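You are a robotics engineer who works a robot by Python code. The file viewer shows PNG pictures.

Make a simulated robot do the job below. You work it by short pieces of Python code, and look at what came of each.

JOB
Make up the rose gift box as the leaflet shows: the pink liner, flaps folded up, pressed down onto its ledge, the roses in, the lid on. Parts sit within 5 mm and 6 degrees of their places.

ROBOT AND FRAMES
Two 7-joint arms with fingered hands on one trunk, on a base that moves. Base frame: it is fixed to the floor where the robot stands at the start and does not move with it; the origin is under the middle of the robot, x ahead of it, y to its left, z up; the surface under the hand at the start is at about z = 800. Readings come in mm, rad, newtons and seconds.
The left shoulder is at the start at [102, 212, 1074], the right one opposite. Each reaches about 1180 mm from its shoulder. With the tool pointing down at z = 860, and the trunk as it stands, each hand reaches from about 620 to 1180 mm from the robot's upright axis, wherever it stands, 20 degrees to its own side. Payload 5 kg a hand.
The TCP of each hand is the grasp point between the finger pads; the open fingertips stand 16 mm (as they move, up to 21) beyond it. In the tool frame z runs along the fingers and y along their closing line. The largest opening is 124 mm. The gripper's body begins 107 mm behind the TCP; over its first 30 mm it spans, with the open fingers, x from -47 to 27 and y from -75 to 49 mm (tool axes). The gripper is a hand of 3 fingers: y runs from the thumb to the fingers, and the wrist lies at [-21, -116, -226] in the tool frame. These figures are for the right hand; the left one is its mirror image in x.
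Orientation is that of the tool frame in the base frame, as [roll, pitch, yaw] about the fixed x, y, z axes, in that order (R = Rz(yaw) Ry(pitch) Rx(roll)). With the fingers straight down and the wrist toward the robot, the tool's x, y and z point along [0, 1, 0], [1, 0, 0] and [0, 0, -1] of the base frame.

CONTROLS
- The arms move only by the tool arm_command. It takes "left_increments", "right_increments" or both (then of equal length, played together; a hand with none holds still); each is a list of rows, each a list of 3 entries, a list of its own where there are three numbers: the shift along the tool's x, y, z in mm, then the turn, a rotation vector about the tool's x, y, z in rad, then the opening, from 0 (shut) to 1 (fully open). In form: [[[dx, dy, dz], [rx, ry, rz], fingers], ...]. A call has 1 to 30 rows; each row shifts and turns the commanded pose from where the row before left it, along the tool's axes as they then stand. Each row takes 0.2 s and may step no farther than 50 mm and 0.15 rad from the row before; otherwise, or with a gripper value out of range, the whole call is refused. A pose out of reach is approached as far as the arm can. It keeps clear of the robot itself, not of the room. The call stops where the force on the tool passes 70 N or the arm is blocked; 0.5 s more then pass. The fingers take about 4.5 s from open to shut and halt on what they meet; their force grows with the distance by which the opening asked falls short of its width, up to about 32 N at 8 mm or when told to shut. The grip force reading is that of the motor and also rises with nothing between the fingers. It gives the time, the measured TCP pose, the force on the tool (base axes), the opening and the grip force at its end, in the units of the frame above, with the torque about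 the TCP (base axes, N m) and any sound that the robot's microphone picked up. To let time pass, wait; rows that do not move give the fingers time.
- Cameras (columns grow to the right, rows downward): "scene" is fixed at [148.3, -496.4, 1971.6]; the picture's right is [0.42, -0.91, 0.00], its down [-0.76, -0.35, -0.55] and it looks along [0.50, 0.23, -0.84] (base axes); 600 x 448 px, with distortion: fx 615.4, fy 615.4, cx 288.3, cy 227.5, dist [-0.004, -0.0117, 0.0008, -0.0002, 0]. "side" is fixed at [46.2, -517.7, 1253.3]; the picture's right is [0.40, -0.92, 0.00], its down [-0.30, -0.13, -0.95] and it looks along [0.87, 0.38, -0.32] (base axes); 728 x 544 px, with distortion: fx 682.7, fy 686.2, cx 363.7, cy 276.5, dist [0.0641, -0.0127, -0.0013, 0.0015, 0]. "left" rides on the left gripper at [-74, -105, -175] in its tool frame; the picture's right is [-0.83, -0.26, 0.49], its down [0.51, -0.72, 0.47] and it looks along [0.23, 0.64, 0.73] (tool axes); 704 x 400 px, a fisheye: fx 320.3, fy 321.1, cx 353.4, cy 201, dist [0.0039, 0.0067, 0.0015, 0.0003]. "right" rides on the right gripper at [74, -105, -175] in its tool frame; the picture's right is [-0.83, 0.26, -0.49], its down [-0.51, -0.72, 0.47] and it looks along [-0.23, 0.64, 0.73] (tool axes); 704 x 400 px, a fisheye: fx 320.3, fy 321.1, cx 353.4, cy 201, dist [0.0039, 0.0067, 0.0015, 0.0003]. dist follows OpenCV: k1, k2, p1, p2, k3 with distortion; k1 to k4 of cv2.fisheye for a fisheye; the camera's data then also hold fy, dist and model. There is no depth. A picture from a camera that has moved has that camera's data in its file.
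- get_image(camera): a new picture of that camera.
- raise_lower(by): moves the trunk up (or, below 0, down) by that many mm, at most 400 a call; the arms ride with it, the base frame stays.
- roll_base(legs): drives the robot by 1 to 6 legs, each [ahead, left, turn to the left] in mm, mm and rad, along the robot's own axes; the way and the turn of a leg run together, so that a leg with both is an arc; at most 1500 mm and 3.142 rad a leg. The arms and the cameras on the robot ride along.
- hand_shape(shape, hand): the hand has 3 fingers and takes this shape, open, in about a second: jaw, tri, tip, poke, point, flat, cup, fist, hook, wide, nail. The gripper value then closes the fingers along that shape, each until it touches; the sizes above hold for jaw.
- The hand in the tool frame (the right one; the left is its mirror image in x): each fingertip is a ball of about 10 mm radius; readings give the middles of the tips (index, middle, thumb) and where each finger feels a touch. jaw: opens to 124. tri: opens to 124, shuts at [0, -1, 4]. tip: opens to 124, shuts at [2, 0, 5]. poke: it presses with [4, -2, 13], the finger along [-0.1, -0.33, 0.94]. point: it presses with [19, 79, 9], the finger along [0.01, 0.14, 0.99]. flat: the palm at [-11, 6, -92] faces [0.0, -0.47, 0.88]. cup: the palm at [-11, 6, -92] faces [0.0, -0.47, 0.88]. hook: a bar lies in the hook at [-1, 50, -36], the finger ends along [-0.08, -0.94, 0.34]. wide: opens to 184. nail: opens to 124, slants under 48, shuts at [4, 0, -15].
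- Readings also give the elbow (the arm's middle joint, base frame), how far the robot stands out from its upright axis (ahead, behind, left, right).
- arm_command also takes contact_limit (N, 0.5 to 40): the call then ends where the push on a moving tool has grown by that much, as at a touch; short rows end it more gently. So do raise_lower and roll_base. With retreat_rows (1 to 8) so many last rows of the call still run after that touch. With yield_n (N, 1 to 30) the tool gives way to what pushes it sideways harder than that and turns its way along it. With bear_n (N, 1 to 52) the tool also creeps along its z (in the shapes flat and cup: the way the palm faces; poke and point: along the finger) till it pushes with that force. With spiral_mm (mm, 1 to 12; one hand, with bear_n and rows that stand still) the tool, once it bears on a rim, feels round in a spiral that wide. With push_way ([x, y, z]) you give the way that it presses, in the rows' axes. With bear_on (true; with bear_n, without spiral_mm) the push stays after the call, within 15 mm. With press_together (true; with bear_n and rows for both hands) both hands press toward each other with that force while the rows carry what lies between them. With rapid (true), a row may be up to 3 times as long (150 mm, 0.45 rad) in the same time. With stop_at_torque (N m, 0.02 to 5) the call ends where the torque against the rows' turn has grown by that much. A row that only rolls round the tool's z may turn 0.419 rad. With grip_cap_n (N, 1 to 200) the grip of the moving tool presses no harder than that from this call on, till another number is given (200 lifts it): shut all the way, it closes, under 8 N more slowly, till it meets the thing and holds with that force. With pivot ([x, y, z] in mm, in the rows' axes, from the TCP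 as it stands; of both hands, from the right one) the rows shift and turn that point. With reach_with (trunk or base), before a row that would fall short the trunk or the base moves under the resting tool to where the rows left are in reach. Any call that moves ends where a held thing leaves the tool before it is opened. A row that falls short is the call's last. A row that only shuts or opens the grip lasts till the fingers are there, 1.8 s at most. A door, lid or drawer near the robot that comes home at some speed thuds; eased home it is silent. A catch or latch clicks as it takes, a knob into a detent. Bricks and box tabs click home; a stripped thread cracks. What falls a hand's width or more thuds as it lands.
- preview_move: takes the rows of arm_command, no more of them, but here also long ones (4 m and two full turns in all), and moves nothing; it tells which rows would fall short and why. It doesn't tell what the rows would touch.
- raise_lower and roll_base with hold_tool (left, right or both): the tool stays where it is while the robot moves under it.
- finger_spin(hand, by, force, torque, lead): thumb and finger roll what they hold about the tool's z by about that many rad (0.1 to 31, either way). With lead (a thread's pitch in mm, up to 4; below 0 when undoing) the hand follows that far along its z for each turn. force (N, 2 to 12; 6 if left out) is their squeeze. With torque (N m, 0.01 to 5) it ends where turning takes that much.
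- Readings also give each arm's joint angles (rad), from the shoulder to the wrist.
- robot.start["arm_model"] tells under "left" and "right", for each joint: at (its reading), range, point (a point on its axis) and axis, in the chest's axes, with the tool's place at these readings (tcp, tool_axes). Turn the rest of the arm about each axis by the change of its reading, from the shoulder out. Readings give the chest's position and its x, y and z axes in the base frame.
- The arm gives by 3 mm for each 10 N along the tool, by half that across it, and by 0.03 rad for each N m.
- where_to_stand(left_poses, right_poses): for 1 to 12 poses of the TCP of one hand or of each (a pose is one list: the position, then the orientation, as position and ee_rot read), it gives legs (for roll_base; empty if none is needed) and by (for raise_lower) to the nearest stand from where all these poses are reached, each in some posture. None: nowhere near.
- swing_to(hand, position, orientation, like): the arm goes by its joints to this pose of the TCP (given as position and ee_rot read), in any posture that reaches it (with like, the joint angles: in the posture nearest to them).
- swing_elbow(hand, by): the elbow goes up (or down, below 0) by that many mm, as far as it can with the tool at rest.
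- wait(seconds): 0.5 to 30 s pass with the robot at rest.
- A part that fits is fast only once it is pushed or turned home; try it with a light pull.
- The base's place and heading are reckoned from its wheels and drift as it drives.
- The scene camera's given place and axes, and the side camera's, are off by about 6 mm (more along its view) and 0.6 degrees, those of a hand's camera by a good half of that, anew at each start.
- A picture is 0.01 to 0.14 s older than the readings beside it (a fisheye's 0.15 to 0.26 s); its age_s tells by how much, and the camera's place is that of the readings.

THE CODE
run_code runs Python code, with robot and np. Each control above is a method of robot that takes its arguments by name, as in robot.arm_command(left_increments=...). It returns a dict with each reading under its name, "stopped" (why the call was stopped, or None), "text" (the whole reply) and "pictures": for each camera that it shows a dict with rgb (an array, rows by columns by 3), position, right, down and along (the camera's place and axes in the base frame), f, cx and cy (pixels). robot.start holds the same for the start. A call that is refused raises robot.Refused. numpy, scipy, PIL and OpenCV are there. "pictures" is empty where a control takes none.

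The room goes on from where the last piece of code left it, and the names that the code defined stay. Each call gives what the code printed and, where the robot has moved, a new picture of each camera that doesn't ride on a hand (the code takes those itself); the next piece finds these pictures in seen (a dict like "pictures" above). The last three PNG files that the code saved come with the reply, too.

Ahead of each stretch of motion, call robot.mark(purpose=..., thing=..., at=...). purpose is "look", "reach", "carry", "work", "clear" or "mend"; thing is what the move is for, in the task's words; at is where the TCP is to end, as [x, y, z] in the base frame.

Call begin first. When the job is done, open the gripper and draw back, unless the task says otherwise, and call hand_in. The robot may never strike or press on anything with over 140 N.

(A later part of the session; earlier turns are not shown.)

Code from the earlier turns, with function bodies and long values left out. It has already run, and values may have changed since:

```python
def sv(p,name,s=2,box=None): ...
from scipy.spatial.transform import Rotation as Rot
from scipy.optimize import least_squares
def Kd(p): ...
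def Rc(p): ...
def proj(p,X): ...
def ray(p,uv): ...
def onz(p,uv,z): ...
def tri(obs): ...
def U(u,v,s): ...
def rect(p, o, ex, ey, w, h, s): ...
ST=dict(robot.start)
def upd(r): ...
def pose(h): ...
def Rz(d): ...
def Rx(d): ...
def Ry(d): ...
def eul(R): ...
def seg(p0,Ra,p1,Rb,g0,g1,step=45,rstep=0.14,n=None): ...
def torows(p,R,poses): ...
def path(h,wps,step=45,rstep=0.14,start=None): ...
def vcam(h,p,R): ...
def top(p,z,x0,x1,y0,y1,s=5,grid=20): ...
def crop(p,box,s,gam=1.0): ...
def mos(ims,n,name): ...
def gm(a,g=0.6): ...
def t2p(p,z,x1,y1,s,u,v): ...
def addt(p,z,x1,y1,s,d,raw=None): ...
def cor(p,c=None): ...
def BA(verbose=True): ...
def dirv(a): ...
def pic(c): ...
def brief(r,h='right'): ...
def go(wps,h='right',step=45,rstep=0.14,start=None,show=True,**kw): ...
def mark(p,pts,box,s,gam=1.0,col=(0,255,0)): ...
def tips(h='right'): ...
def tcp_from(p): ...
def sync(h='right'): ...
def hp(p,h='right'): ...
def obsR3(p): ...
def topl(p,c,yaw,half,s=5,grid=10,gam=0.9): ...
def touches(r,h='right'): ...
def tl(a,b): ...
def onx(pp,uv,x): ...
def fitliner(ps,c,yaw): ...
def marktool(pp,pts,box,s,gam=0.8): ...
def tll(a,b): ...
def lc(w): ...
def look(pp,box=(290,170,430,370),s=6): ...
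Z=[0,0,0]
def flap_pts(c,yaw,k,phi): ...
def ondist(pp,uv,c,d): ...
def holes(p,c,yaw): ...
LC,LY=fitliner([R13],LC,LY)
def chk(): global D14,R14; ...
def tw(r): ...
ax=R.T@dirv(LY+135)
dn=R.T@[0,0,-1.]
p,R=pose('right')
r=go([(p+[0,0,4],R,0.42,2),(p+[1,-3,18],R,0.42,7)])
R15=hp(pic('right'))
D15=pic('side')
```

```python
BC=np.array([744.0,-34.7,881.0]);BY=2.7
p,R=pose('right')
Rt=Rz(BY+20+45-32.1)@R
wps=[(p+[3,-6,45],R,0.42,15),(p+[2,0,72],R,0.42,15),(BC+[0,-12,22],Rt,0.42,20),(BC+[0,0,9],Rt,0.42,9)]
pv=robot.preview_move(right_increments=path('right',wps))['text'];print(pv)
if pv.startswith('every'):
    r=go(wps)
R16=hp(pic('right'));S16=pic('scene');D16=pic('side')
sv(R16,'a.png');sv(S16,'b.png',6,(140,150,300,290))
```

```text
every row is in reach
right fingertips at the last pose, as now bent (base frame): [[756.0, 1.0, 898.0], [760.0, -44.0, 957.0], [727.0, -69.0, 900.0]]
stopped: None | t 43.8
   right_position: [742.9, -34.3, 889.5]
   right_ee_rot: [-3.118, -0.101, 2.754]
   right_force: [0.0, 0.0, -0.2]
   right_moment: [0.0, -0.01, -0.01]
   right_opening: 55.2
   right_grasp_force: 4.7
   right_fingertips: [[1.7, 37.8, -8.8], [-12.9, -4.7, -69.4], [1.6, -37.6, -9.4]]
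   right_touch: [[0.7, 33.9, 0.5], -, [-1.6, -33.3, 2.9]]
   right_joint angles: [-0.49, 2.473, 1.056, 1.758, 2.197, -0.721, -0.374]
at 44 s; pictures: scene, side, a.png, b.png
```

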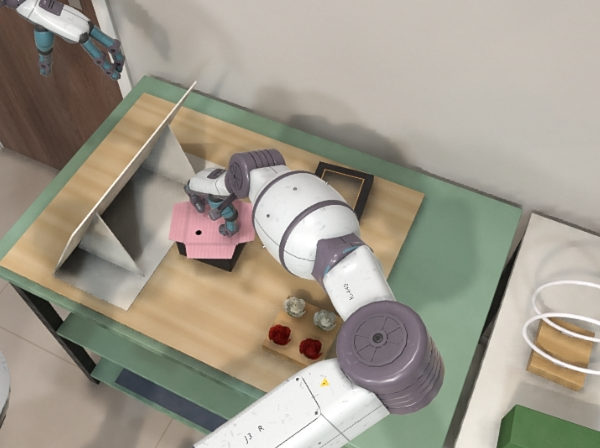

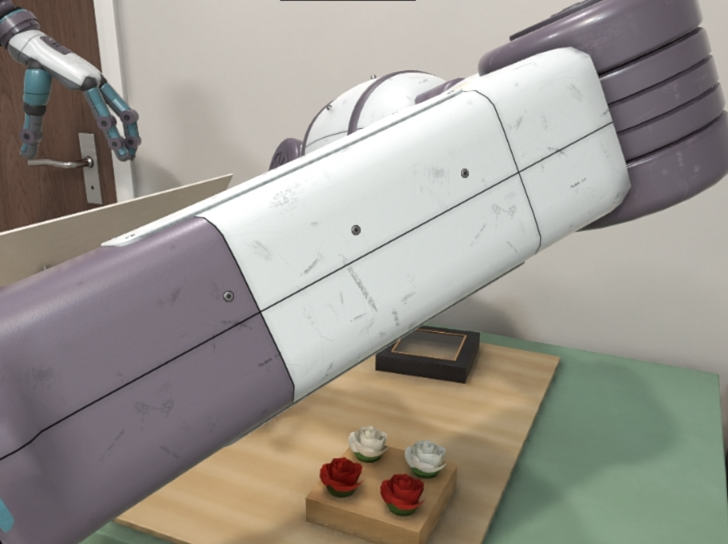

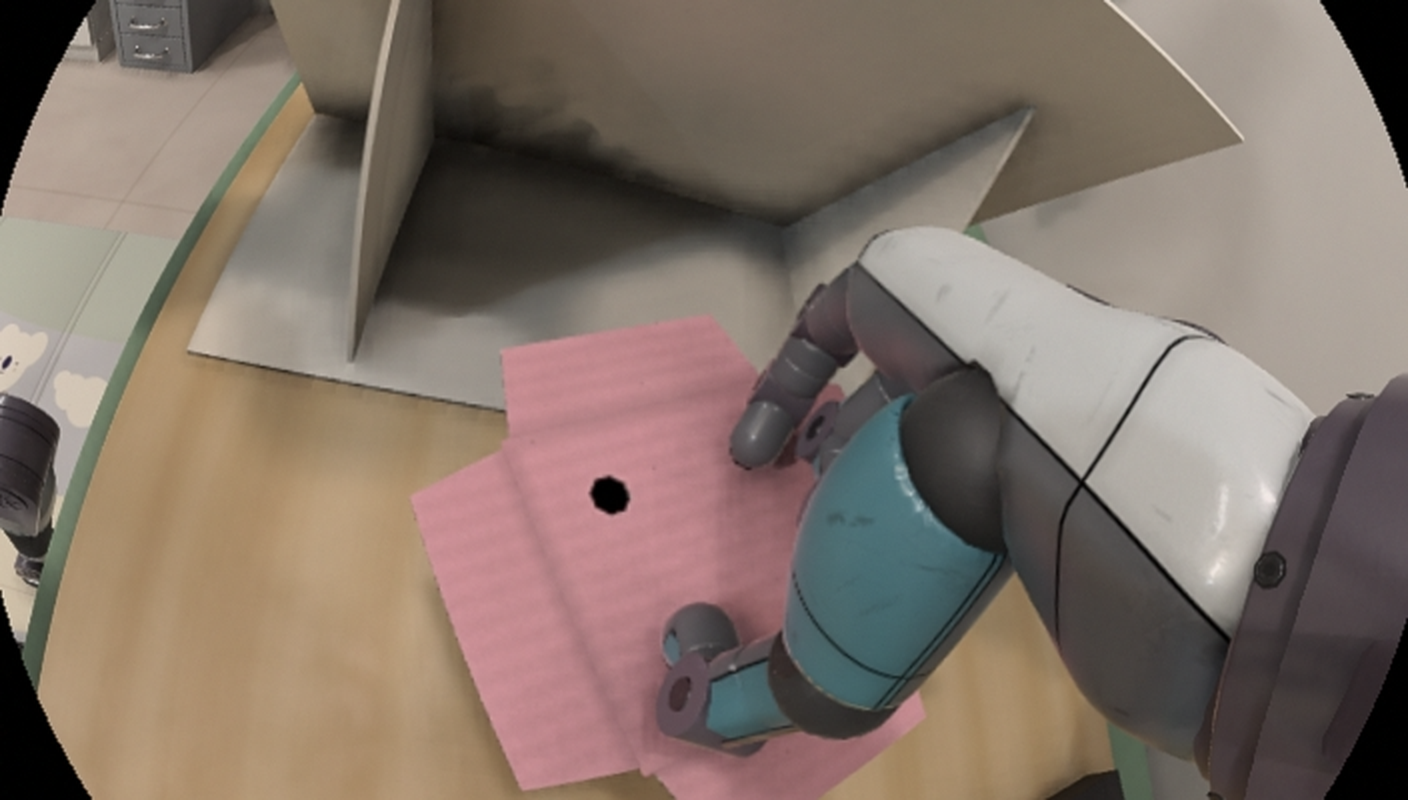

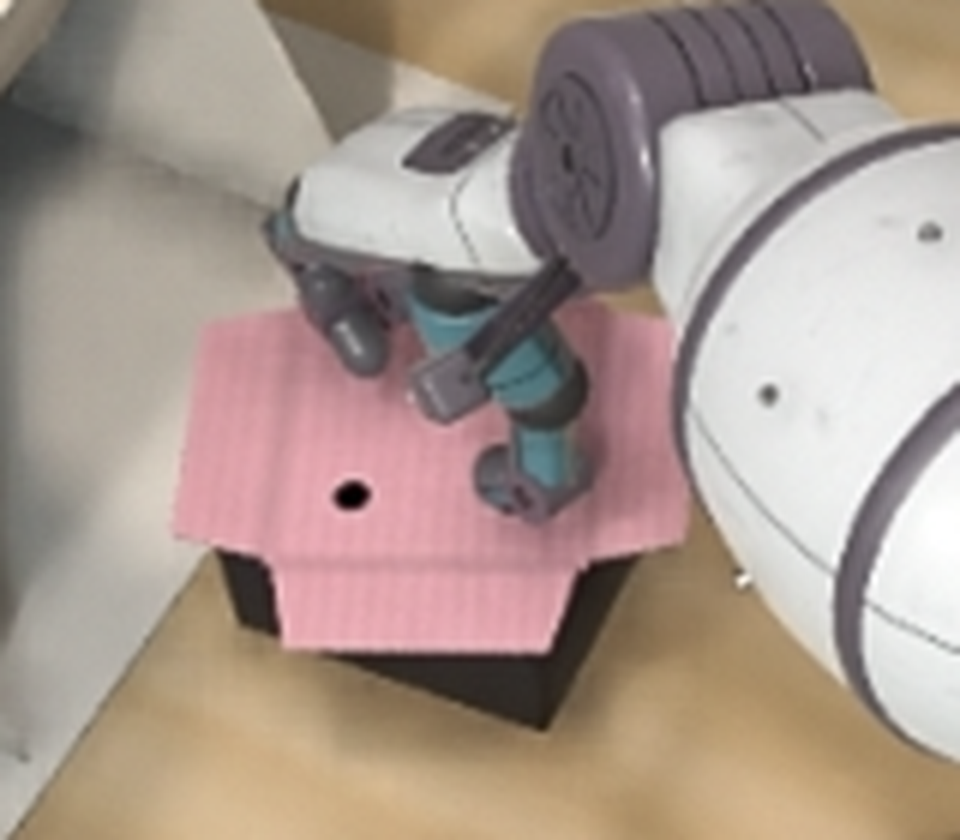

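```python
p,R=pose('right')
r=go([(p+[0.7,0,-5],R,0.42,2.5),(p+[0.7,0,-11],R,0.42,0.8)],contact_limit=2.5)
p,R=pose('right')
if r['stopped'] and 'force' in r['stopped']:
    robot.mark(purpose='clear',thing='pink liner',at=(p+[0,0,18]).tolist())
    r=go([(p+[0,0,3],R,0.485),(p+[0,0,6],R,0.485),(p+[0,0,8],R,0.485),(p+[0,0,20],R,0.485,6)])
R16=hp(pic('right'));S16=pic('scene')
mos([topl(q,BC+[0,0,1],BY+20,110,4) for q in (R16,S16)],2,'a.png')
```

```text
stopped: stopped in row 5 (right hand): the force on the tool changed by as much as was asked; the commanded pose now lies on the row's line, as far along as the tool got | t 45.3
   right_position: [742.8, -34.4, 884.2]
   right_ee_rot: [-3.119, -0.1, 2.752]
   right_force: [0.3, -1.4, 0.0]
   right_moment: [-0.02, 0.05, 0.01]
   right_opening: 55.2
   right_grasp_force: 5.1
   right_fingertips: [[1.7, 37.8, -8.8], [-12.9, -4.7, -69.4], [1.6, -37.6, -9.4]]
   right_touch: [[1.3, 33.2, 0.8], -, [0.1, -33.6, 2.1]]
   right_joint angles: [-0.496, 2.475, 1.054, 1.756, 2.194, -0.714, -0.375]
   stopped in row 5 (right hand): the force on the tool changed by as much as was asked; the commanded pose now lies on the row's line, as far along as the tool got
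stopped: None | t 46.8
   right_position: [743.8, -33.9, 903.9]
   right_ee_rot: [-3.12, -0.099, 2.754]
   right_force: [-0.2, 0.8, 0.1]
   right_moment: [0.01, -0.02, 0.04]
   right_opening: 60.3
   right_grasp_force: 0.0
   right_fingertips: [[0.8, 39.8, -5.7], [-12.7, -4.1, -57.2], [0.4, -41.2, -6.7]]
   right_joint angles: [-0.476, 2.473, 1.068, 1.751, 2.208, -0.74, -0.372]
at 47 s; pictures: scene, side, a.png
```

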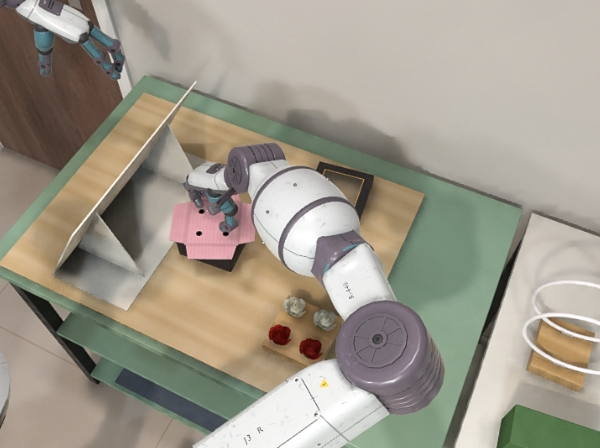

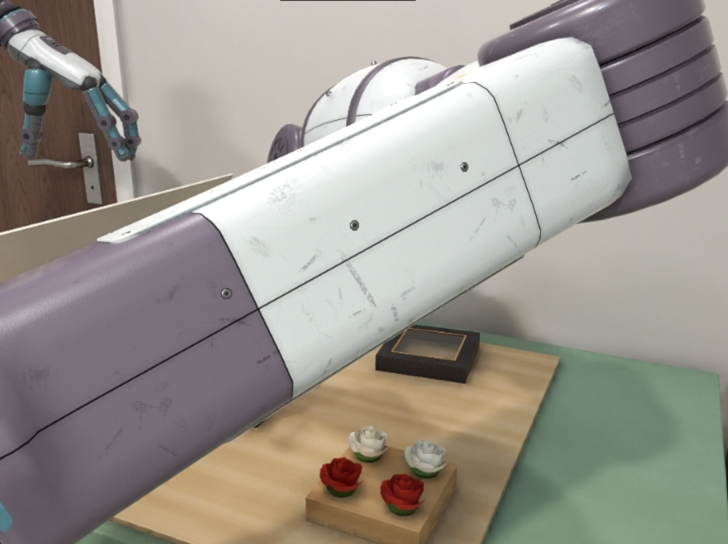

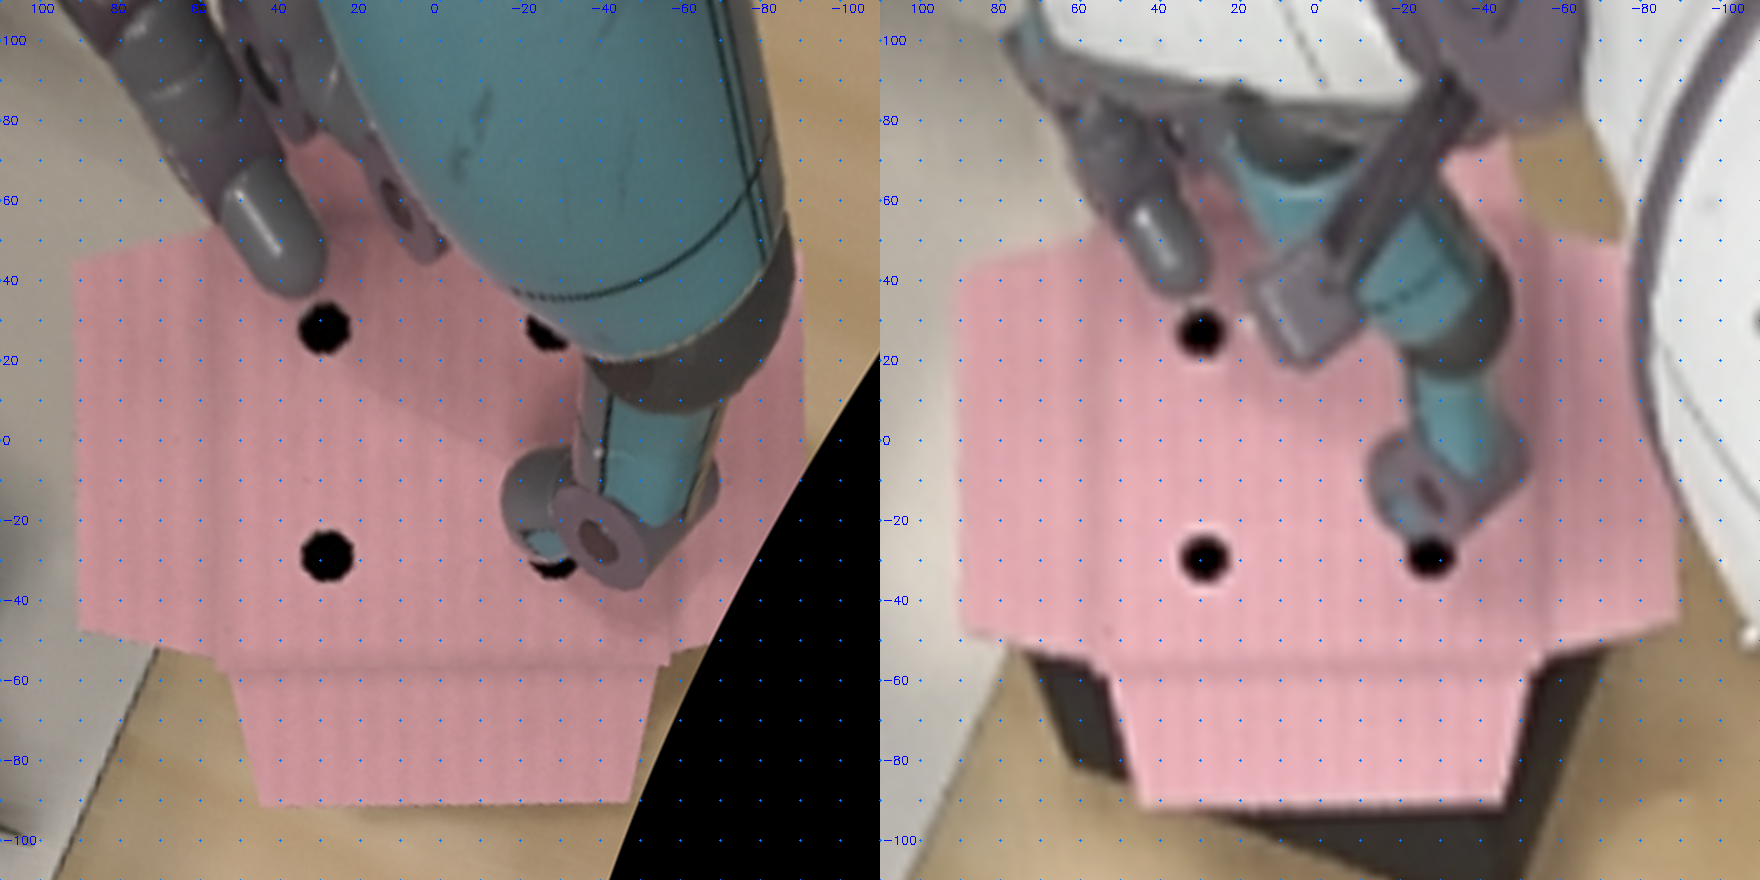

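```python
LC=BC-0.7*dirv(BY+20)+0.3*dirv(BY+110);LC[2]=882.5;LY=23.2
UP=np.array([0,0,1.])
def fpose(k,outer,inn,out,t=-10):
    n=dirv(LY+90*k);tt=dirv(LY+90*k+90)
    a=LC+inn[0]*n+t*tt+inn[1]*UP;b=LC+out[0]*n+t*tt+out[1]*UP
    ix,th=(b,a) if outer=='index' else (a,b)
    y=ix-th;Dd=np.linalg.norm(y);y/=Dd
    x=tt if outer=='index' else -tt
    R=np.array([x,y,np.cross(x,y)]).T
    return (a+b)/2-R@[3,0,-16],R,(Dd-22.3)/121
def ball(phi,s,rad):
    a=np.radians(phi);return np.array([56+s*np.cos(a)+(rad+.6)*np.sin(a),-.6+s*np.sin(a)-(rad+.6)*np.cos(a)])
def stroke(k,outer,phimax=108,send=14.5):
    rad=9.7 if outer=='index' else 11.2
    outs=[np.array(o) for o in((92.5+rad,-rad-1),(88+rad,-rad-1),(83.5+rad,-rad-0.5),(79.5+rad,-rad+1.5))]
    for phi in np.linspace(13,phimax,11):
        outs.append(ball(phi,np.interp(phi,[13,phimax],[29,send]),rad))
    ps=[]
    for o in outs:
        tilt=20
        for it in range(5):
            if outer=='index': inn=np.array([36.3+0.19*tilt,max(11.3,10*np.cos(np.radians(tilt))+8.5*np.sin(np.radians(tilt)))])
            else:
                a=np.radians(28-tilt);inn=np.array([42.5-11.7*np.sin(a),max(9.9,11.7*np.cos(a))])
            tilt=np.degrees(np.arctan2(inn[1]-o[1],o[0]-inn[0]))
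        ps.append(fpose(k,outer,inn,o)+(tilt,inn,o))
    return ps
ps=stroke(0,'index')
for q in ps: print(q[0],round(q[2],3),round(q[3],1),q[4],q[5])
e=ps[0]
wps=[(e[0]+32*UP,e[1],e[2]),(e[0]+2*UP,e[1],e[2],10)]
print(robot.preview_move(right_increments=path('right',wps+[q[:3] for q in ps[1:]]))['text'])
for k,o in((2,'thumb'),(1,'index'),(3,'thumb')):
    s=stroke(k,o,*((115,17) if o=='thumb' else ()))
    print(k,robot.preview_move(right_increments=torows(*pose('right'),[s[i][:3] for i in (0,3,8,14)]))['text'])
```

```text
[808.67 -20.79 868.32] 0.363 20.4 [40.17 12.33] [102.2 -10.7]
[806.35 -21.79 868.55] 0.326 22.0 [40.49 12.46] [ 97.7 -10.7]
[804.07 -22.77 869.  ] 0.288 23.5 [40.76 12.56] [ 93.2 -10.2]
[802.28 -23.53 869.96] 0.252 23.1 [40.7  12.54] [89.2 -8.2]
[801.65 -23.8  871.47] 0.224 19.4 [39.98 12.25] [86.57 -4.11]
[802.01 -23.65 873.03] 0.211 13.7 [38.9  11.72] [85.39  0.43]
[802.03 -23.64 874.57] 0.197 8.5 [37.91 11.3 ] [83.59  4.5 ]
[801.68 -23.79 876.2 ] 0.182 4.2 [37.11 11.3 ] [81.29  8.02]
[801.09 -24.04 877.62] 0.165 0.5 [36.39 11.3 ] [78.6  10.95]
[800.3  -24.38 878.8 ] 0.146 -2.8 [35.77 11.3 ] [75.67 13.26]
[799.36 -24.78 879.7 ] 0.126 -5.6 [35.24 11.3 ] [72.62 14.95]
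[798.32 -25.23 880.33] 0.106 -7.8 [34.82 11.3 ] [69.56 16.06]
[797.23 -25.7  880.67] 0.085 -9.4 [34.51 11.3 ] [66.6  16.62]
[796.12 -26.17 880.76] 0.064 -10.4 [34.33 11.3 ] [63.83 16.7 ]
[795.   -26.65 880.61] 0.043 -10.6 [34.28 11.3 ] [61.32 16.37]
right hand would fall short: row 5, 6, 9 (row 5: joint 2 at its end (1 is at the shoulder); short by 6.0 mm and 0.07 rad; another posture of the arm reaches the last pose; with reach_with the robot looks for a place from which the rows are in reach)
right fingertips at the last pose, as now bent (base frame): [[829.0, -11.0, 894.0], [786.0, -45.0, 937.0], [756.0, -43.0, 880.0]]
2 every row is in reach
right fingertips at the last pose, as now bent (base frame): [[727.0, -33.0, 874.0], [712.0, -55.0, 938.0], [658.0, -63.0, 904.0]]
1 right hand would fall short: row 1, 2, 3, 4 (row 1: joint 2 at its end (1 is at the shoulder); short by 36.0 mm and 0.436 rad; another posture of the arm reaches the last pose; with reach_with the robot looks for a place from which the rows are in reach)
right fingertips at the last pose, as now bent (base frame): [[718.0, 51.0, 894.0], [752.0, 8.0, 937.0], [750.0, -22.0, 880.0]]
3 every row is in reach
right fingertips at the last pose, as now bent (base frame): [[740.0, -51.0, 874.0], [762.0, -66.0, 938.0], [770.0, -120.0, 904.0]]
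at 47 s; pictures: scene, side
```

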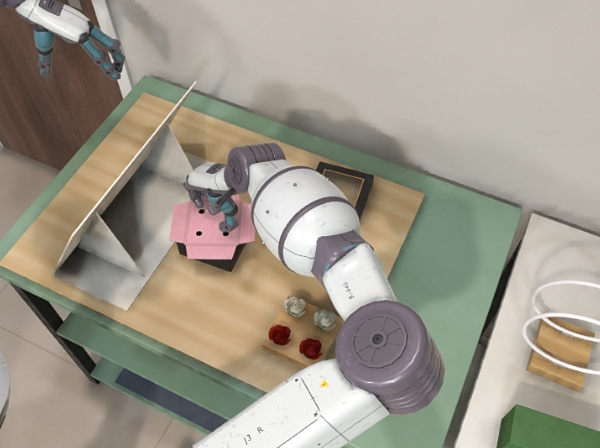

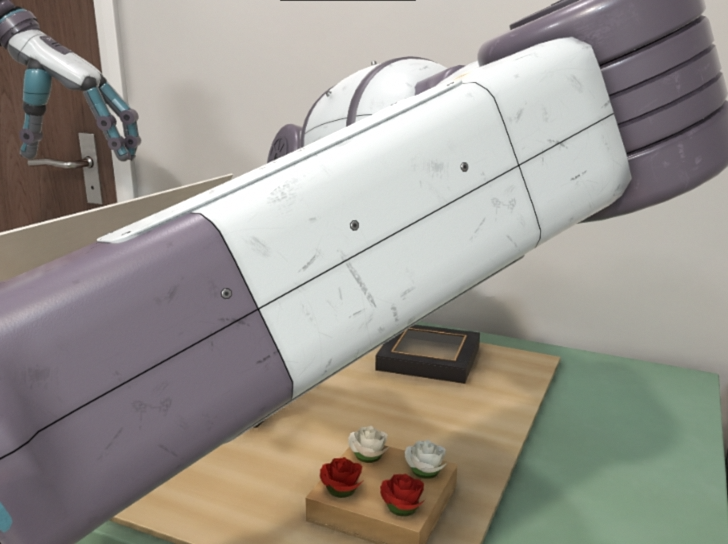

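```python
AM=robot.start['arm_model']['right']
def fk(q):
    T=np.eye(3);t=np.zeros(3);pts=[]
    for i in range(7):
        pt=np.array(AM['point'][i]);pts.append(T@pt+t)
        Ri=Rot.from_rotvec(np.array(AM['axis'][i])*(q[i]-AM['at'][i])).as_matrix()
        t=t+T@(pt-Ri@pt);T=T@Ri
    C=np.array(ST['chest axes']).T;c=np.array(ST['chest position'])
    return c+C@(T@AM['tcp']+t),C@T@np.array(AM['tool_axes']).T,np.array([c+C@x for x in pts])
q0=np.array(ST['right_joint angles']);f=fk(q0);print(f[0],ST['right_position'],f[2],ST['right_elbow'])
lo,hi=np.array(AM['range']).T
def ik(p,R,ez,q):
    def res(q):
        a,B,pts=fk(q);return np.r_[a-p,200*Rot.from_matrix(R.T@B).as_rotvec(),0.3*(pts[3,2]-ez)]
    s=least_squares(res,q);return s.x,s.cost
p,R=pose('right');q=q0
for ez in(1250,1200,1150,1100,1050,1000):
    q,c=ik(p,R,ez,q);print('ez',ez,q,fk(q)[2][3])
    if ez in(1200,1100,1000):
        for k,o in((0,'index'),(2,'thumb'),(1,'index'),(3,'thumb')):
            s=stroke(k,o,*((115,17) if o=='thumb' else ()))
            for i in(2,14):
                qq=q
                for w in seg(p,R,s[i][0],s[i][1],0,0,n=4): qq,c=ik(w[0],w[1],ez,qq)
                print('   ',k,i,qq,round(c,2),'margin',np.minimum(qq-lo,hi-qq).min().round(2),'wrist',fk(qq)[2][5].round(),fk(qq)[2][6].round())
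```

```text
[743.31 -33.93 905.47] [743.8, -33.9, 903.9] [[ 101.52 -128.   1074.32]
 [ 101.52 -211.7  1074.32]
 [ 202.77 -300.65 1123.62]
 [ 464.25 -483.64 1231.47]
 [ 573.02 -389.8  1206.43]
 [ 741.66 -153.28 1130.1 ]
 [ 749.77 -121.82 1085.73]] [465.3, -482.3, 1228.4]
ez 1250 [-0.43  2.5   0.99  1.75  2.28 -0.7  -0.42] [ 462.52 -474.44 1250.  ]
ez 1200 [-0.56  2.44  1.19  1.75  2.1  -0.81 -0.31] [ 468.55 -494.03 1200.  ]
    0 2 [-0.61  2.69  1.2   1.52  1.73 -1.17  0.62] 0.0 margin -0.12 wrist [ 797.  -49. 1122.] [ 809.  -44. 1068.]
    0 14 [-0.56  2.45  1.13  1.97  0.95 -0.81  1.23] 0.0 margin 0.11 wrist [ 661. -107. 1081.] [ 698.  -91. 1044.]
    2 2 [-0.49  2.3   0.95  2.36  0.36 -0.92  1.71] 0.0 margin 0.15 wrist [ 511. -150. 1028.] [ 555. -131. 1001.]
    2 14 [-0.58  2.49  1.27  1.91  1.59 -1.21  0.85] 0.0 margin 0.07 wrist [ 676.  -79. 1134.] [ 690.  -73. 1082.]
    1 2 [-0.63  2.76  1.25  1.59  2.04 -1.22 -0.9 ] 0.0 margin -0.19 wrist [ 757.   19. 1122.] [ 752.   31. 1068.]
    1 14 [-0.59  2.63  1.07  1.51  2.78 -1.03 -1.49] 0.0 margin -0.06 wrist [ 816. -117. 1081.] [ 800.  -80. 1044.]
    3 2 [-0.56  2.56  0.82  1.36  3.17 -1.24 -1.9 ] 0.0 margin -0.31 wrist [ 858. -267. 1028.] [ 839. -223. 1001.]
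    3 14 [-0.6   2.58  1.22  1.59  2.1  -1.26 -1.09] 0.0 margin -0.02 wrist [ 788. -102. 1134.] [ 782.  -88. 1082.]
ez 1150 [-0.71  2.41  1.39  1.75  1.96 -0.92 -0.24] [ 473.78 -504.81 1150.  ]
ez 1100 [-0.86  2.4   1.6   1.75  1.84 -1.03 -0.19] [ 478.28 -507.7  1100.  ]
    0 2 [-0.87  2.65  1.59  1.52  1.48 -1.42  0.63] 0.0 margin -0.08 wrist [ 797.  -49. 1122.] [ 809.  -44. 1068.]
    0 14 [-0.85  2.4   1.49  1.97  0.92 -1.    1.04] 0.0 margin 0.17 wrist [ 661. -107. 1081.] [ 698.  -91. 1044.]
    2 2 [-0.82  2.21  1.32  2.36  0.44 -1.02  1.44] 0.0 margin 0.15 wrist [ 511. -150. 1028.] [ 555. -131. 1001.]
    2 14 [-0.87  2.47  1.63  1.91  1.44 -1.45  0.83] 0.0 margin 0.1 wrist [ 676.  -79. 1134.] [ 690.  -73. 1082.]
    1 2 [-0.87  2.72  1.59  1.59  1.79 -1.45 -0.81] 0.0 margin -0.16 wrist [ 757.   19. 1122.] [ 752.   31. 1068.]
    1 14 [-0.86  2.56  1.48  1.51  2.41 -1.17 -1.24] 0.0 margin 0.01 wrist [ 816. -117. 1081.] [ 800.  -80. 1044.]
    3 2 [-0.84  2.43  1.32  1.36  2.77 -1.29 -1.61] 0.0 margin 0.1 wrist [ 858. -267. 1028.] [ 839. -223. 1001.]
    3 14 [-0.87  2.54  1.61  1.59  1.85 -1.49 -0.99] 0.0 margin 0.02 wrist [ 788. -102. 1134.] [ 782.  -88. 1082.]
ez 1050 [-1.01  2.42  1.8   1.75  1.73 -1.15 -0.16] [ 482.08 -502.91 1050.  ]
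ez 1000 [-1.16  2.45  2.    1.75  1.63 -1.28 -0.15] [ 485.15 -490.14 1000.  ]
    0 2 [-1.13  2.69  1.97  1.52  1.23 -1.67  0.58] 0.0 margin -0.13 wrist [ 797.  -49. 1122.] [ 809.  -44. 1068.]
    0 14 [-1.15  2.42  1.86  1.97  0.86 -1.19  0.87] 0.0 margin 0.0 wrist [ 661. -107. 1081.] [ 698.  -91. 1044.]
    2 2 [-1.19  2.2   1.73  2.36  0.48 -1.12  1.2 ] 0.0 margin -0.04 wrist [ 511. -150. 1028.] [ 555. -131. 1001.]
    2 14 [-1.15  2.52  1.97  1.91  1.28 -1.69  0.78] 0.0 margin 0.01 wrist [ 676.  -79. 1134.] [ 690.  -73. 1082.]
    1 2 [-1.12  2.77  1.94  1.59  1.56 -1.7  -0.78] 0.0 margin -0.2 wrist [ 757.   19. 1122.] [ 752.   31. 1068.]
    1 14 [-1.13  2.58  1.89  1.51  2.11 -1.36 -1.08] 0.0 margin -0.02 wrist [ 816. -117. 1081.] [ 800.  -80. 1044.]
    3 2 [-1.15  2.43  1.83  1.36  2.42 -1.42 -1.39] 0.0 margin 0.01 wrist [ 858. -267. 1028.] [ 839. -223. 1001.]
    3 14 [-1.14  2.6   2.01  1.59  1.62 -1.74 -0.94] 0.0 margin -0.03 wrist [ 788. -102. 1134.] [ 782.  -88. 1082.]
at 47 s; pictures: none, as the robot has not moved
```

```python
allp=[]
for k,o in((0,'index'),(2,'thumb'),(1,'index'),(3,'thumb')):
    s=stroke(k,o,*((115,17) if o=='thumb' else ()))
    allp+=[s[2],s[14]]
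print(robot.where_to_stand(right_poses=[list(a[0])+list(eul(a[1])) for a in allp])['text'])
p,R=pose('right')
for dx,dy,th in((0,200,0),(0,250,0),(0,0,15),(0,0,20),(0,100,10)):
    T=Rz(-th);print(dx,dy,th)
    for ez in(1200,1100,1000):
        out=[]
        q,c=ik(p,R,ez,q0)
        for a in allp:
            qq=q
            for w in seg(p,R,T@(a[0]-[dx,dy,0]),T@a[1],0,0,n=3): qq,c=ik(w[0],w[1],ez,qq)
            m=np.minimum(qq-lo,hi-qq);out.append('%.2f(j%d)'%(m.min(),m.argmin()+1))
        print('  ',ez,out)
L3=pic('left');sv(L3,'l.png')
```

```text
legs: []
by: 0.0
0 200 0
   1200 ['0.17(j2)', '0.43(j2)', '0.19(j4)', '0.40(j2)', '0.14(j2)', '0.09(j5)', '-0.31(j5)', '0.26(j2)']
   1100 ['0.23(j2)', '0.35(j1)', '0.19(j4)', '0.31(j1)', '0.19(j2)', '0.28(j2)', '0.10(j5)', '0.30(j1)']
   1000 ['-0.02(j1)', '-0.13(j1)', '-0.56(j1)', '-0.09(j1)', '-0.01(j1)', '-0.03(j1)', '-0.04(j1)', '-0.04(j1)']
0 250 0
   1200 ['0.23(j2)', '0.49(j2)', '0.24(j4)', '0.47(j2)', '0.21(j2)', '0.08(j5)', '-0.34(j5)', '0.31(j2)']
   1100 ['0.29(j2)', '0.37(j1)', '0.24(j4)', '0.33(j1)', '0.27(j2)', '0.32(j1)', '0.09(j5)', '0.31(j1)']
   1000 ['-0.04(j1)', '-0.18(j1)', '-0.93(j1)', '-0.13(j1)', '-0.03(j1)', '-0.05(j1)', '-0.05(j1)', '-0.06(j1)']
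0 0 15
   1200 ['0.24(j2)', '0.39(j4)', '0.02(j4)', '0.42(j2)', '0.17(j2)', '0.16(j5)', '-0.22(j5)', '0.35(j2)']
   1100 ['0.30(j2)', '0.35(j1)', '0.02(j4)', '0.31(j1)', '0.21(j2)', '0.32(j1)', '0.13(j5)', '0.31(j1)']
   1000 ['-0.04(j1)', '-0.14(j1)', '-0.37(j1)', '-0.10(j1)', '-0.01(j1)', '-0.06(j1)', '-0.13(j1)', '-0.07(j1)']
0 0 20
   1200 ['0.36(j2)', '0.35(j4)', '-0.02(j4)', '0.41(j4)', '0.28(j2)', '0.17(j5)', '-0.20(j5)', '0.46(j2)']
   1100 ['0.32(j1)', '0.35(j4)', '-0.02(j4)', '0.34(j1)', '0.30(j1)', '0.35(j1)', '0.14(j5)', '0.33(j1)']
   1000 ['-0.08(j1)', '-0.25(j1)', '-0.83(j1)', '-0.17(j1)', '-0.05(j1)', '-0.13(j1)', '-0.25(j1)', '-0.13(j1)']
0 100 10
   1200 ['0.28(j2)', '0.42(j4)', '0.07(j4)', '0.47(j4)', '0.22(j2)', '0.13(j5)', '-0.23(j5)', '0.37(j2)']
   1100 ['0.31(j1)', '0.37(j1)', '0.07(j4)', '0.33(j1)', '0.27(j2)', '0.33(j1)', '0.12(j5)', '0.31(j1)']
   1000 ['-0.05(j1)', '-0.19(j1)', '-0.79(j1)', '-0.13(j1)', '-0.03(j1)', '-0.07(j1)', '-0.12(j1)', '-0.08(j1)']
at 47 s; pictures: scene, side, l.png
```

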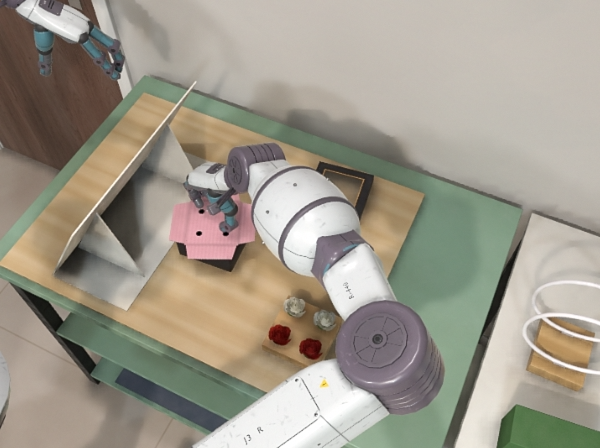

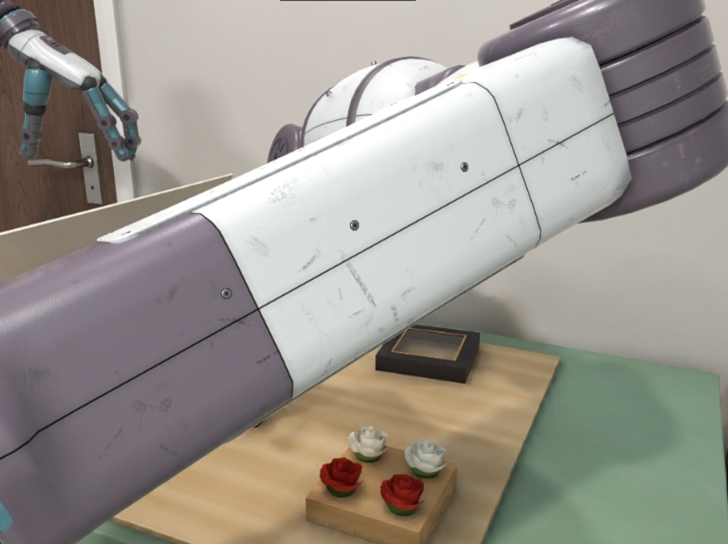

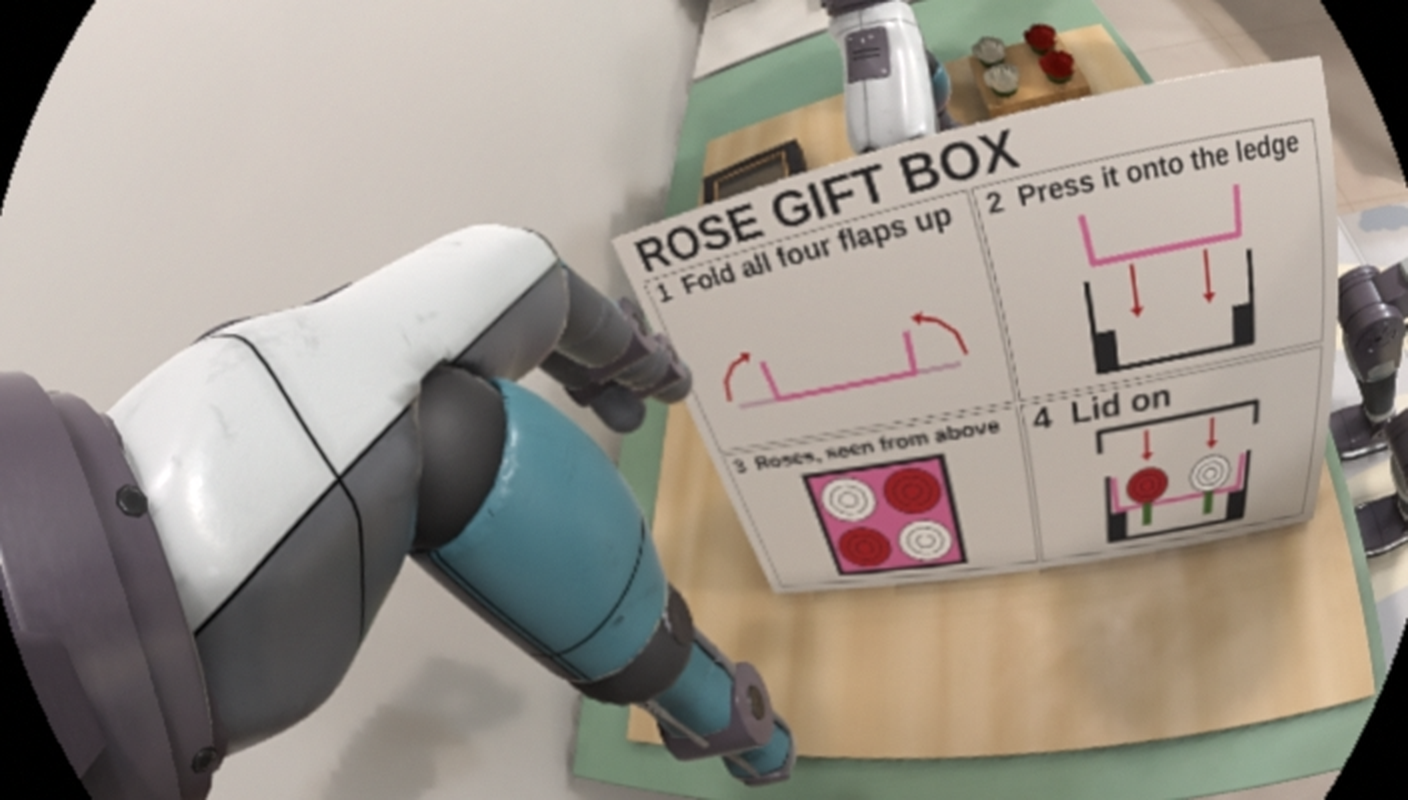

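```python
ps=stroke(0,'index');e=ps[0]
robot.mark(purpose='reach',thing='pink liner, far flap',at=e[0].tolist())
r=go([(e[0]+48*UP,e[1]@Rx(-14),e[2])])
r=upd(robot.roll_base(legs=[[0,200,0]],hold_tool='right'));print(r['text'])
R17=hp(pic('right'));S17=pic('scene')
mos([topl(q,LC,LY,110,4) for q in (R17,S17)],2,'a.png');sv(R17,'r.png')
```

```text
stopped: None | t 48.5
   right_position: [805.7, -22.9, 914.8]
   right_ee_rot: [-3.026, -0.002, 1.978]
   right_force: [0.2, -1.0, 0.5]
   right_moment: [-0.02, 0.04, 0.0]
   right_opening: 45.0
   right_grasp_force: 0.1
   right_fingertips: [[2.3, 32.0, -15.0], [-12.7, -4.1, -57.2], [3.2, -33.7, -15.7]]
   right_joint angles: [-0.548, 2.56, 1.227, 1.738, 1.484, -1.002, 0.813]
clock: 53.2
left_position: [838.6, 493.9, 1105.7]
left_ee_rot: [3.137, 0.0, 0.386]
left_force: [-1.0, 0.1, -0.9]
left_moment: [0.01, 0.0, 0.01]
left_opening: 123.8
left_grasp_force: 0.0
left_shape: jaw
left_fingertips: [[-9.1, 70.4, 3.5], [16.7, 71.2, 5.2], [-0.2, -72.1, 2.6]]
left_joint angles: [2.059, 0.674, -0.62, 1.272, 1.576, -1.819, -0.597]
left_elbow: [491.2, 691.4, 1042.6]
right_position: [805.9, -21.0, 915.9]
right_ee_rot: [-3.028, 0.003, 1.979]
right_force: [-0.1, 1.1, 0.1]
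right_moment: [-0.02, -0.02, 0.03]
right_opening: 45.0
right_grasp_force: 0.0
right_shape: nail
right_fingertips: [[2.3, 32.0, -15.0], [-12.7, -4.1, -57.2], [3.2, -33.7, -15.7]]
right_joint angles: [-0.525, 2.229, 1.197, 1.772, 1.562, -0.991, 0.475]
right_elbow: [401.4, -369.4, 1186.4]
trunk travel left (down, up): [-261.0, 302.0]
robot x, y, heading: [3.1, 200.3, 0.002]
stands out: [900.0, 299.0, 587.0, 661.0]
chest position: [85.4, 200.6, 1083.8]
chest axes: [[0.8003, -0.0003, -0.5996], [0.0002, 1.0, -0.0002], [0.5996, 0.0, 0.8003]]
at 53 s; pictures: scene, side, a.png, r.png
```

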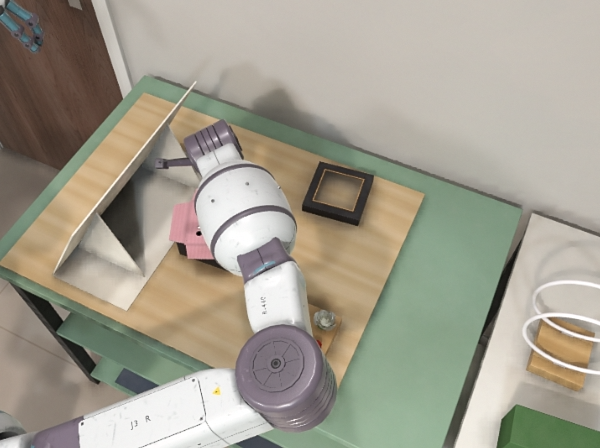

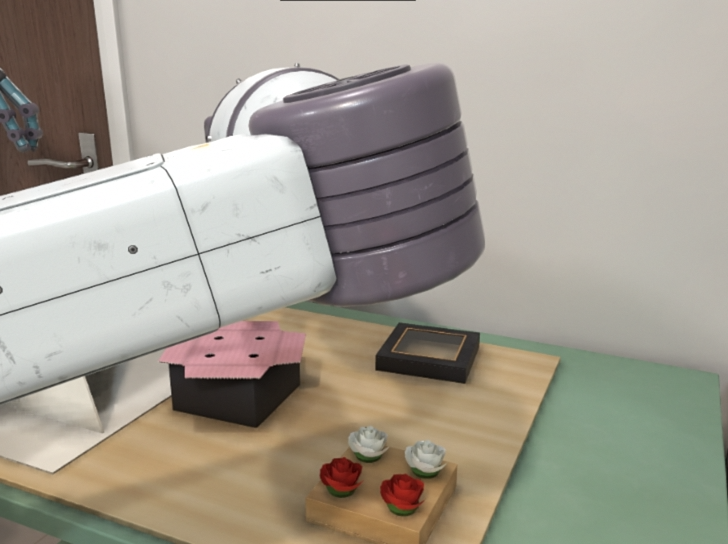

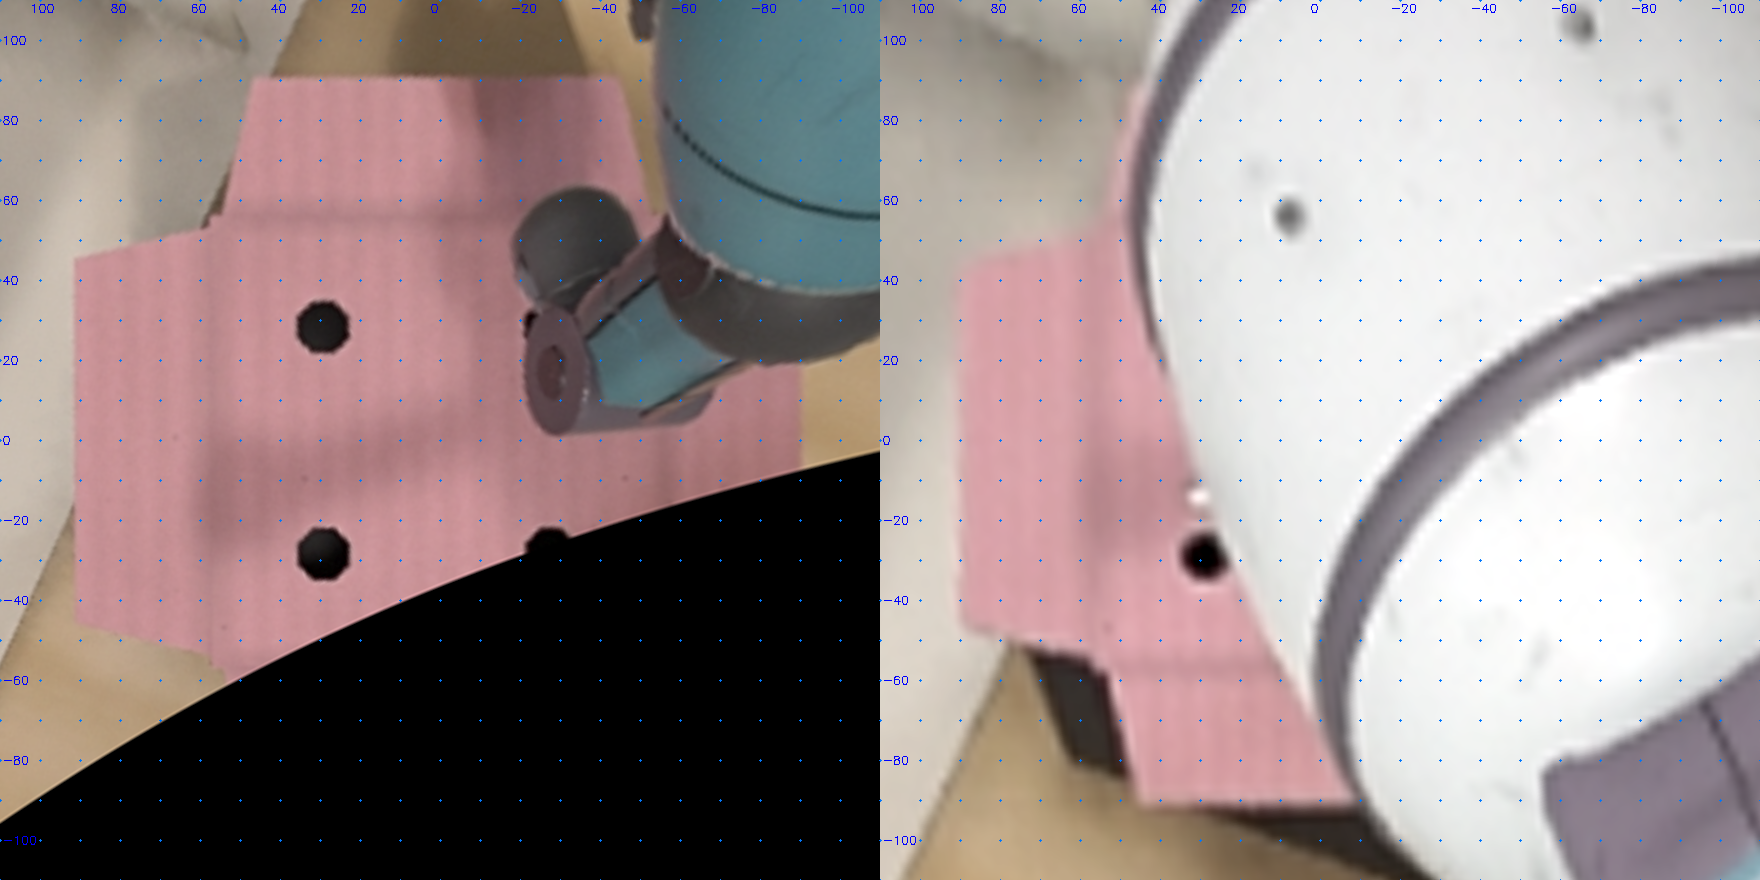

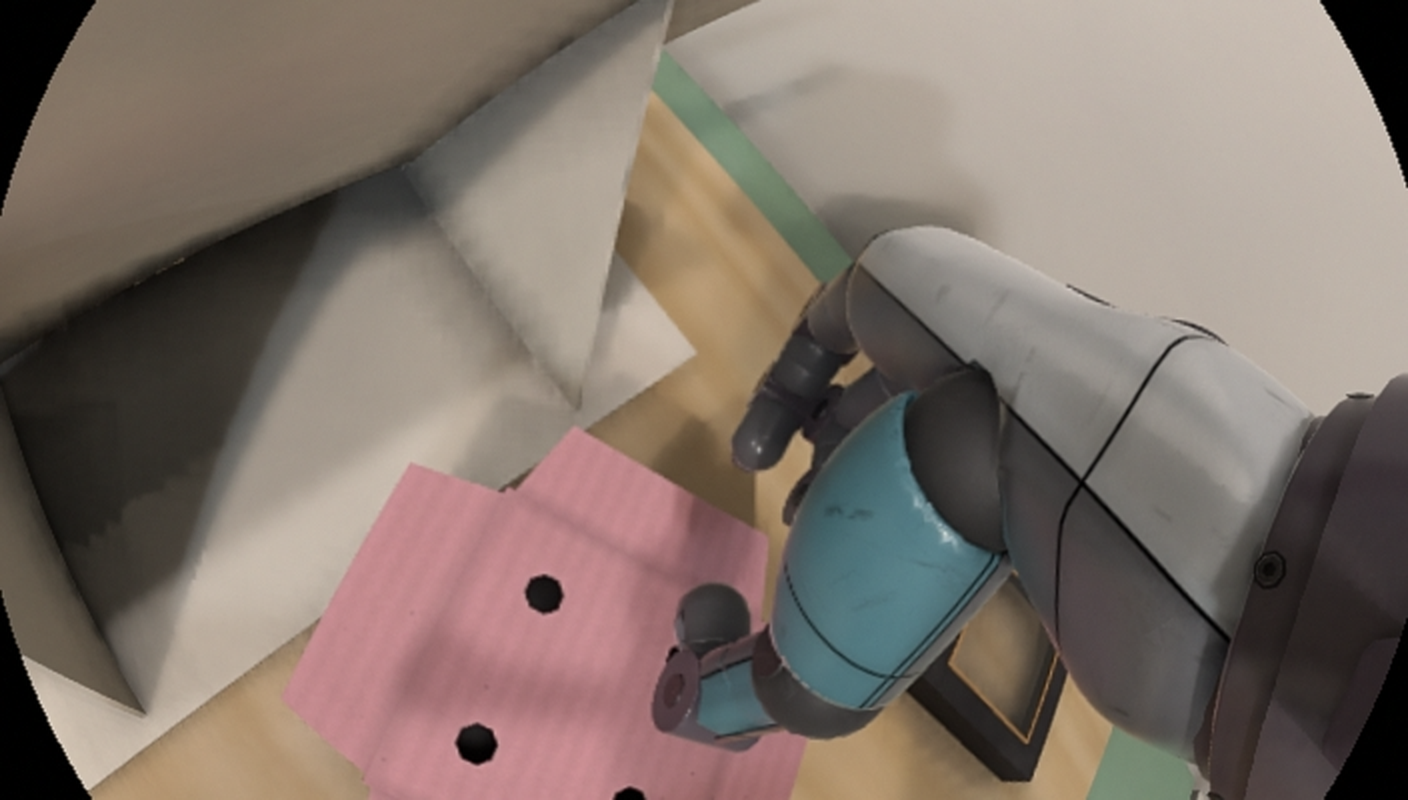

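```python
LC=LC+0.5*dirv(LY)+0.6*dirv(LY+90)
ps=stroke(0,'index');e=ps[0]
wps=[(e[0]+27*UP+1.5*dirv(LY),e[1],0.37),(e[0]+3*UP+1*dirv(LY),e[1],0.37,9)]
pv=robot.preview_move(right_increments=path('right',wps+[q[:3] for q in ps[1:]]))['text'];print(pv)
if pv.startswith('every'): r=go(wps,rstep=0.1)
def views(name='a.png'):
    global RR,SS,DD
    RR=hp(pic('right'));SS=pic('scene');DD=pic('side')
    mos([crop(RR,(220,170,440,400),4,0.8),np.vstack([crop(SS,(145,175,290,275),5,0.8),crop(DD,(160,300,305,400),5,0.7)])],2,name)
views();print([lc(t)-[0,0,LC[2]] for t in tips()])
```

```text
every row is in reach
right fingertips at the last pose, as now bent (base frame): [[820.0, -13.0, 900.0], [787.0, -45.0, 935.0], [761.0, -39.0, 889.0]]
stopped: None | t 54.8
   right_position: [808.2, -21.6, 873.0]
   right_ee_rot: [-2.786, -0.002, 1.981]
   right_force: [-0.2, -0.8, -0.1]
   right_moment: [0.0, 0.02, 0.01]
   right_opening: 44.9
   right_grasp_force: 0.0
   right_fingertips: [[2.3, 33.3, -14.5], [-12.7, -4.1, -57.2], [3.2, -33.7, -15.7]]
   right_joint angles: [-0.569, 2.356, 1.157, 1.607, 1.717, -1.136, 0.372]
[array([100.62, -11.67,  -7.5 ]), array([ 80.5 , -26.88,  45.52]), array([ 38.22, -11.15,  16.96])]
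at 55 s; pictures: scene, side, a.png
```

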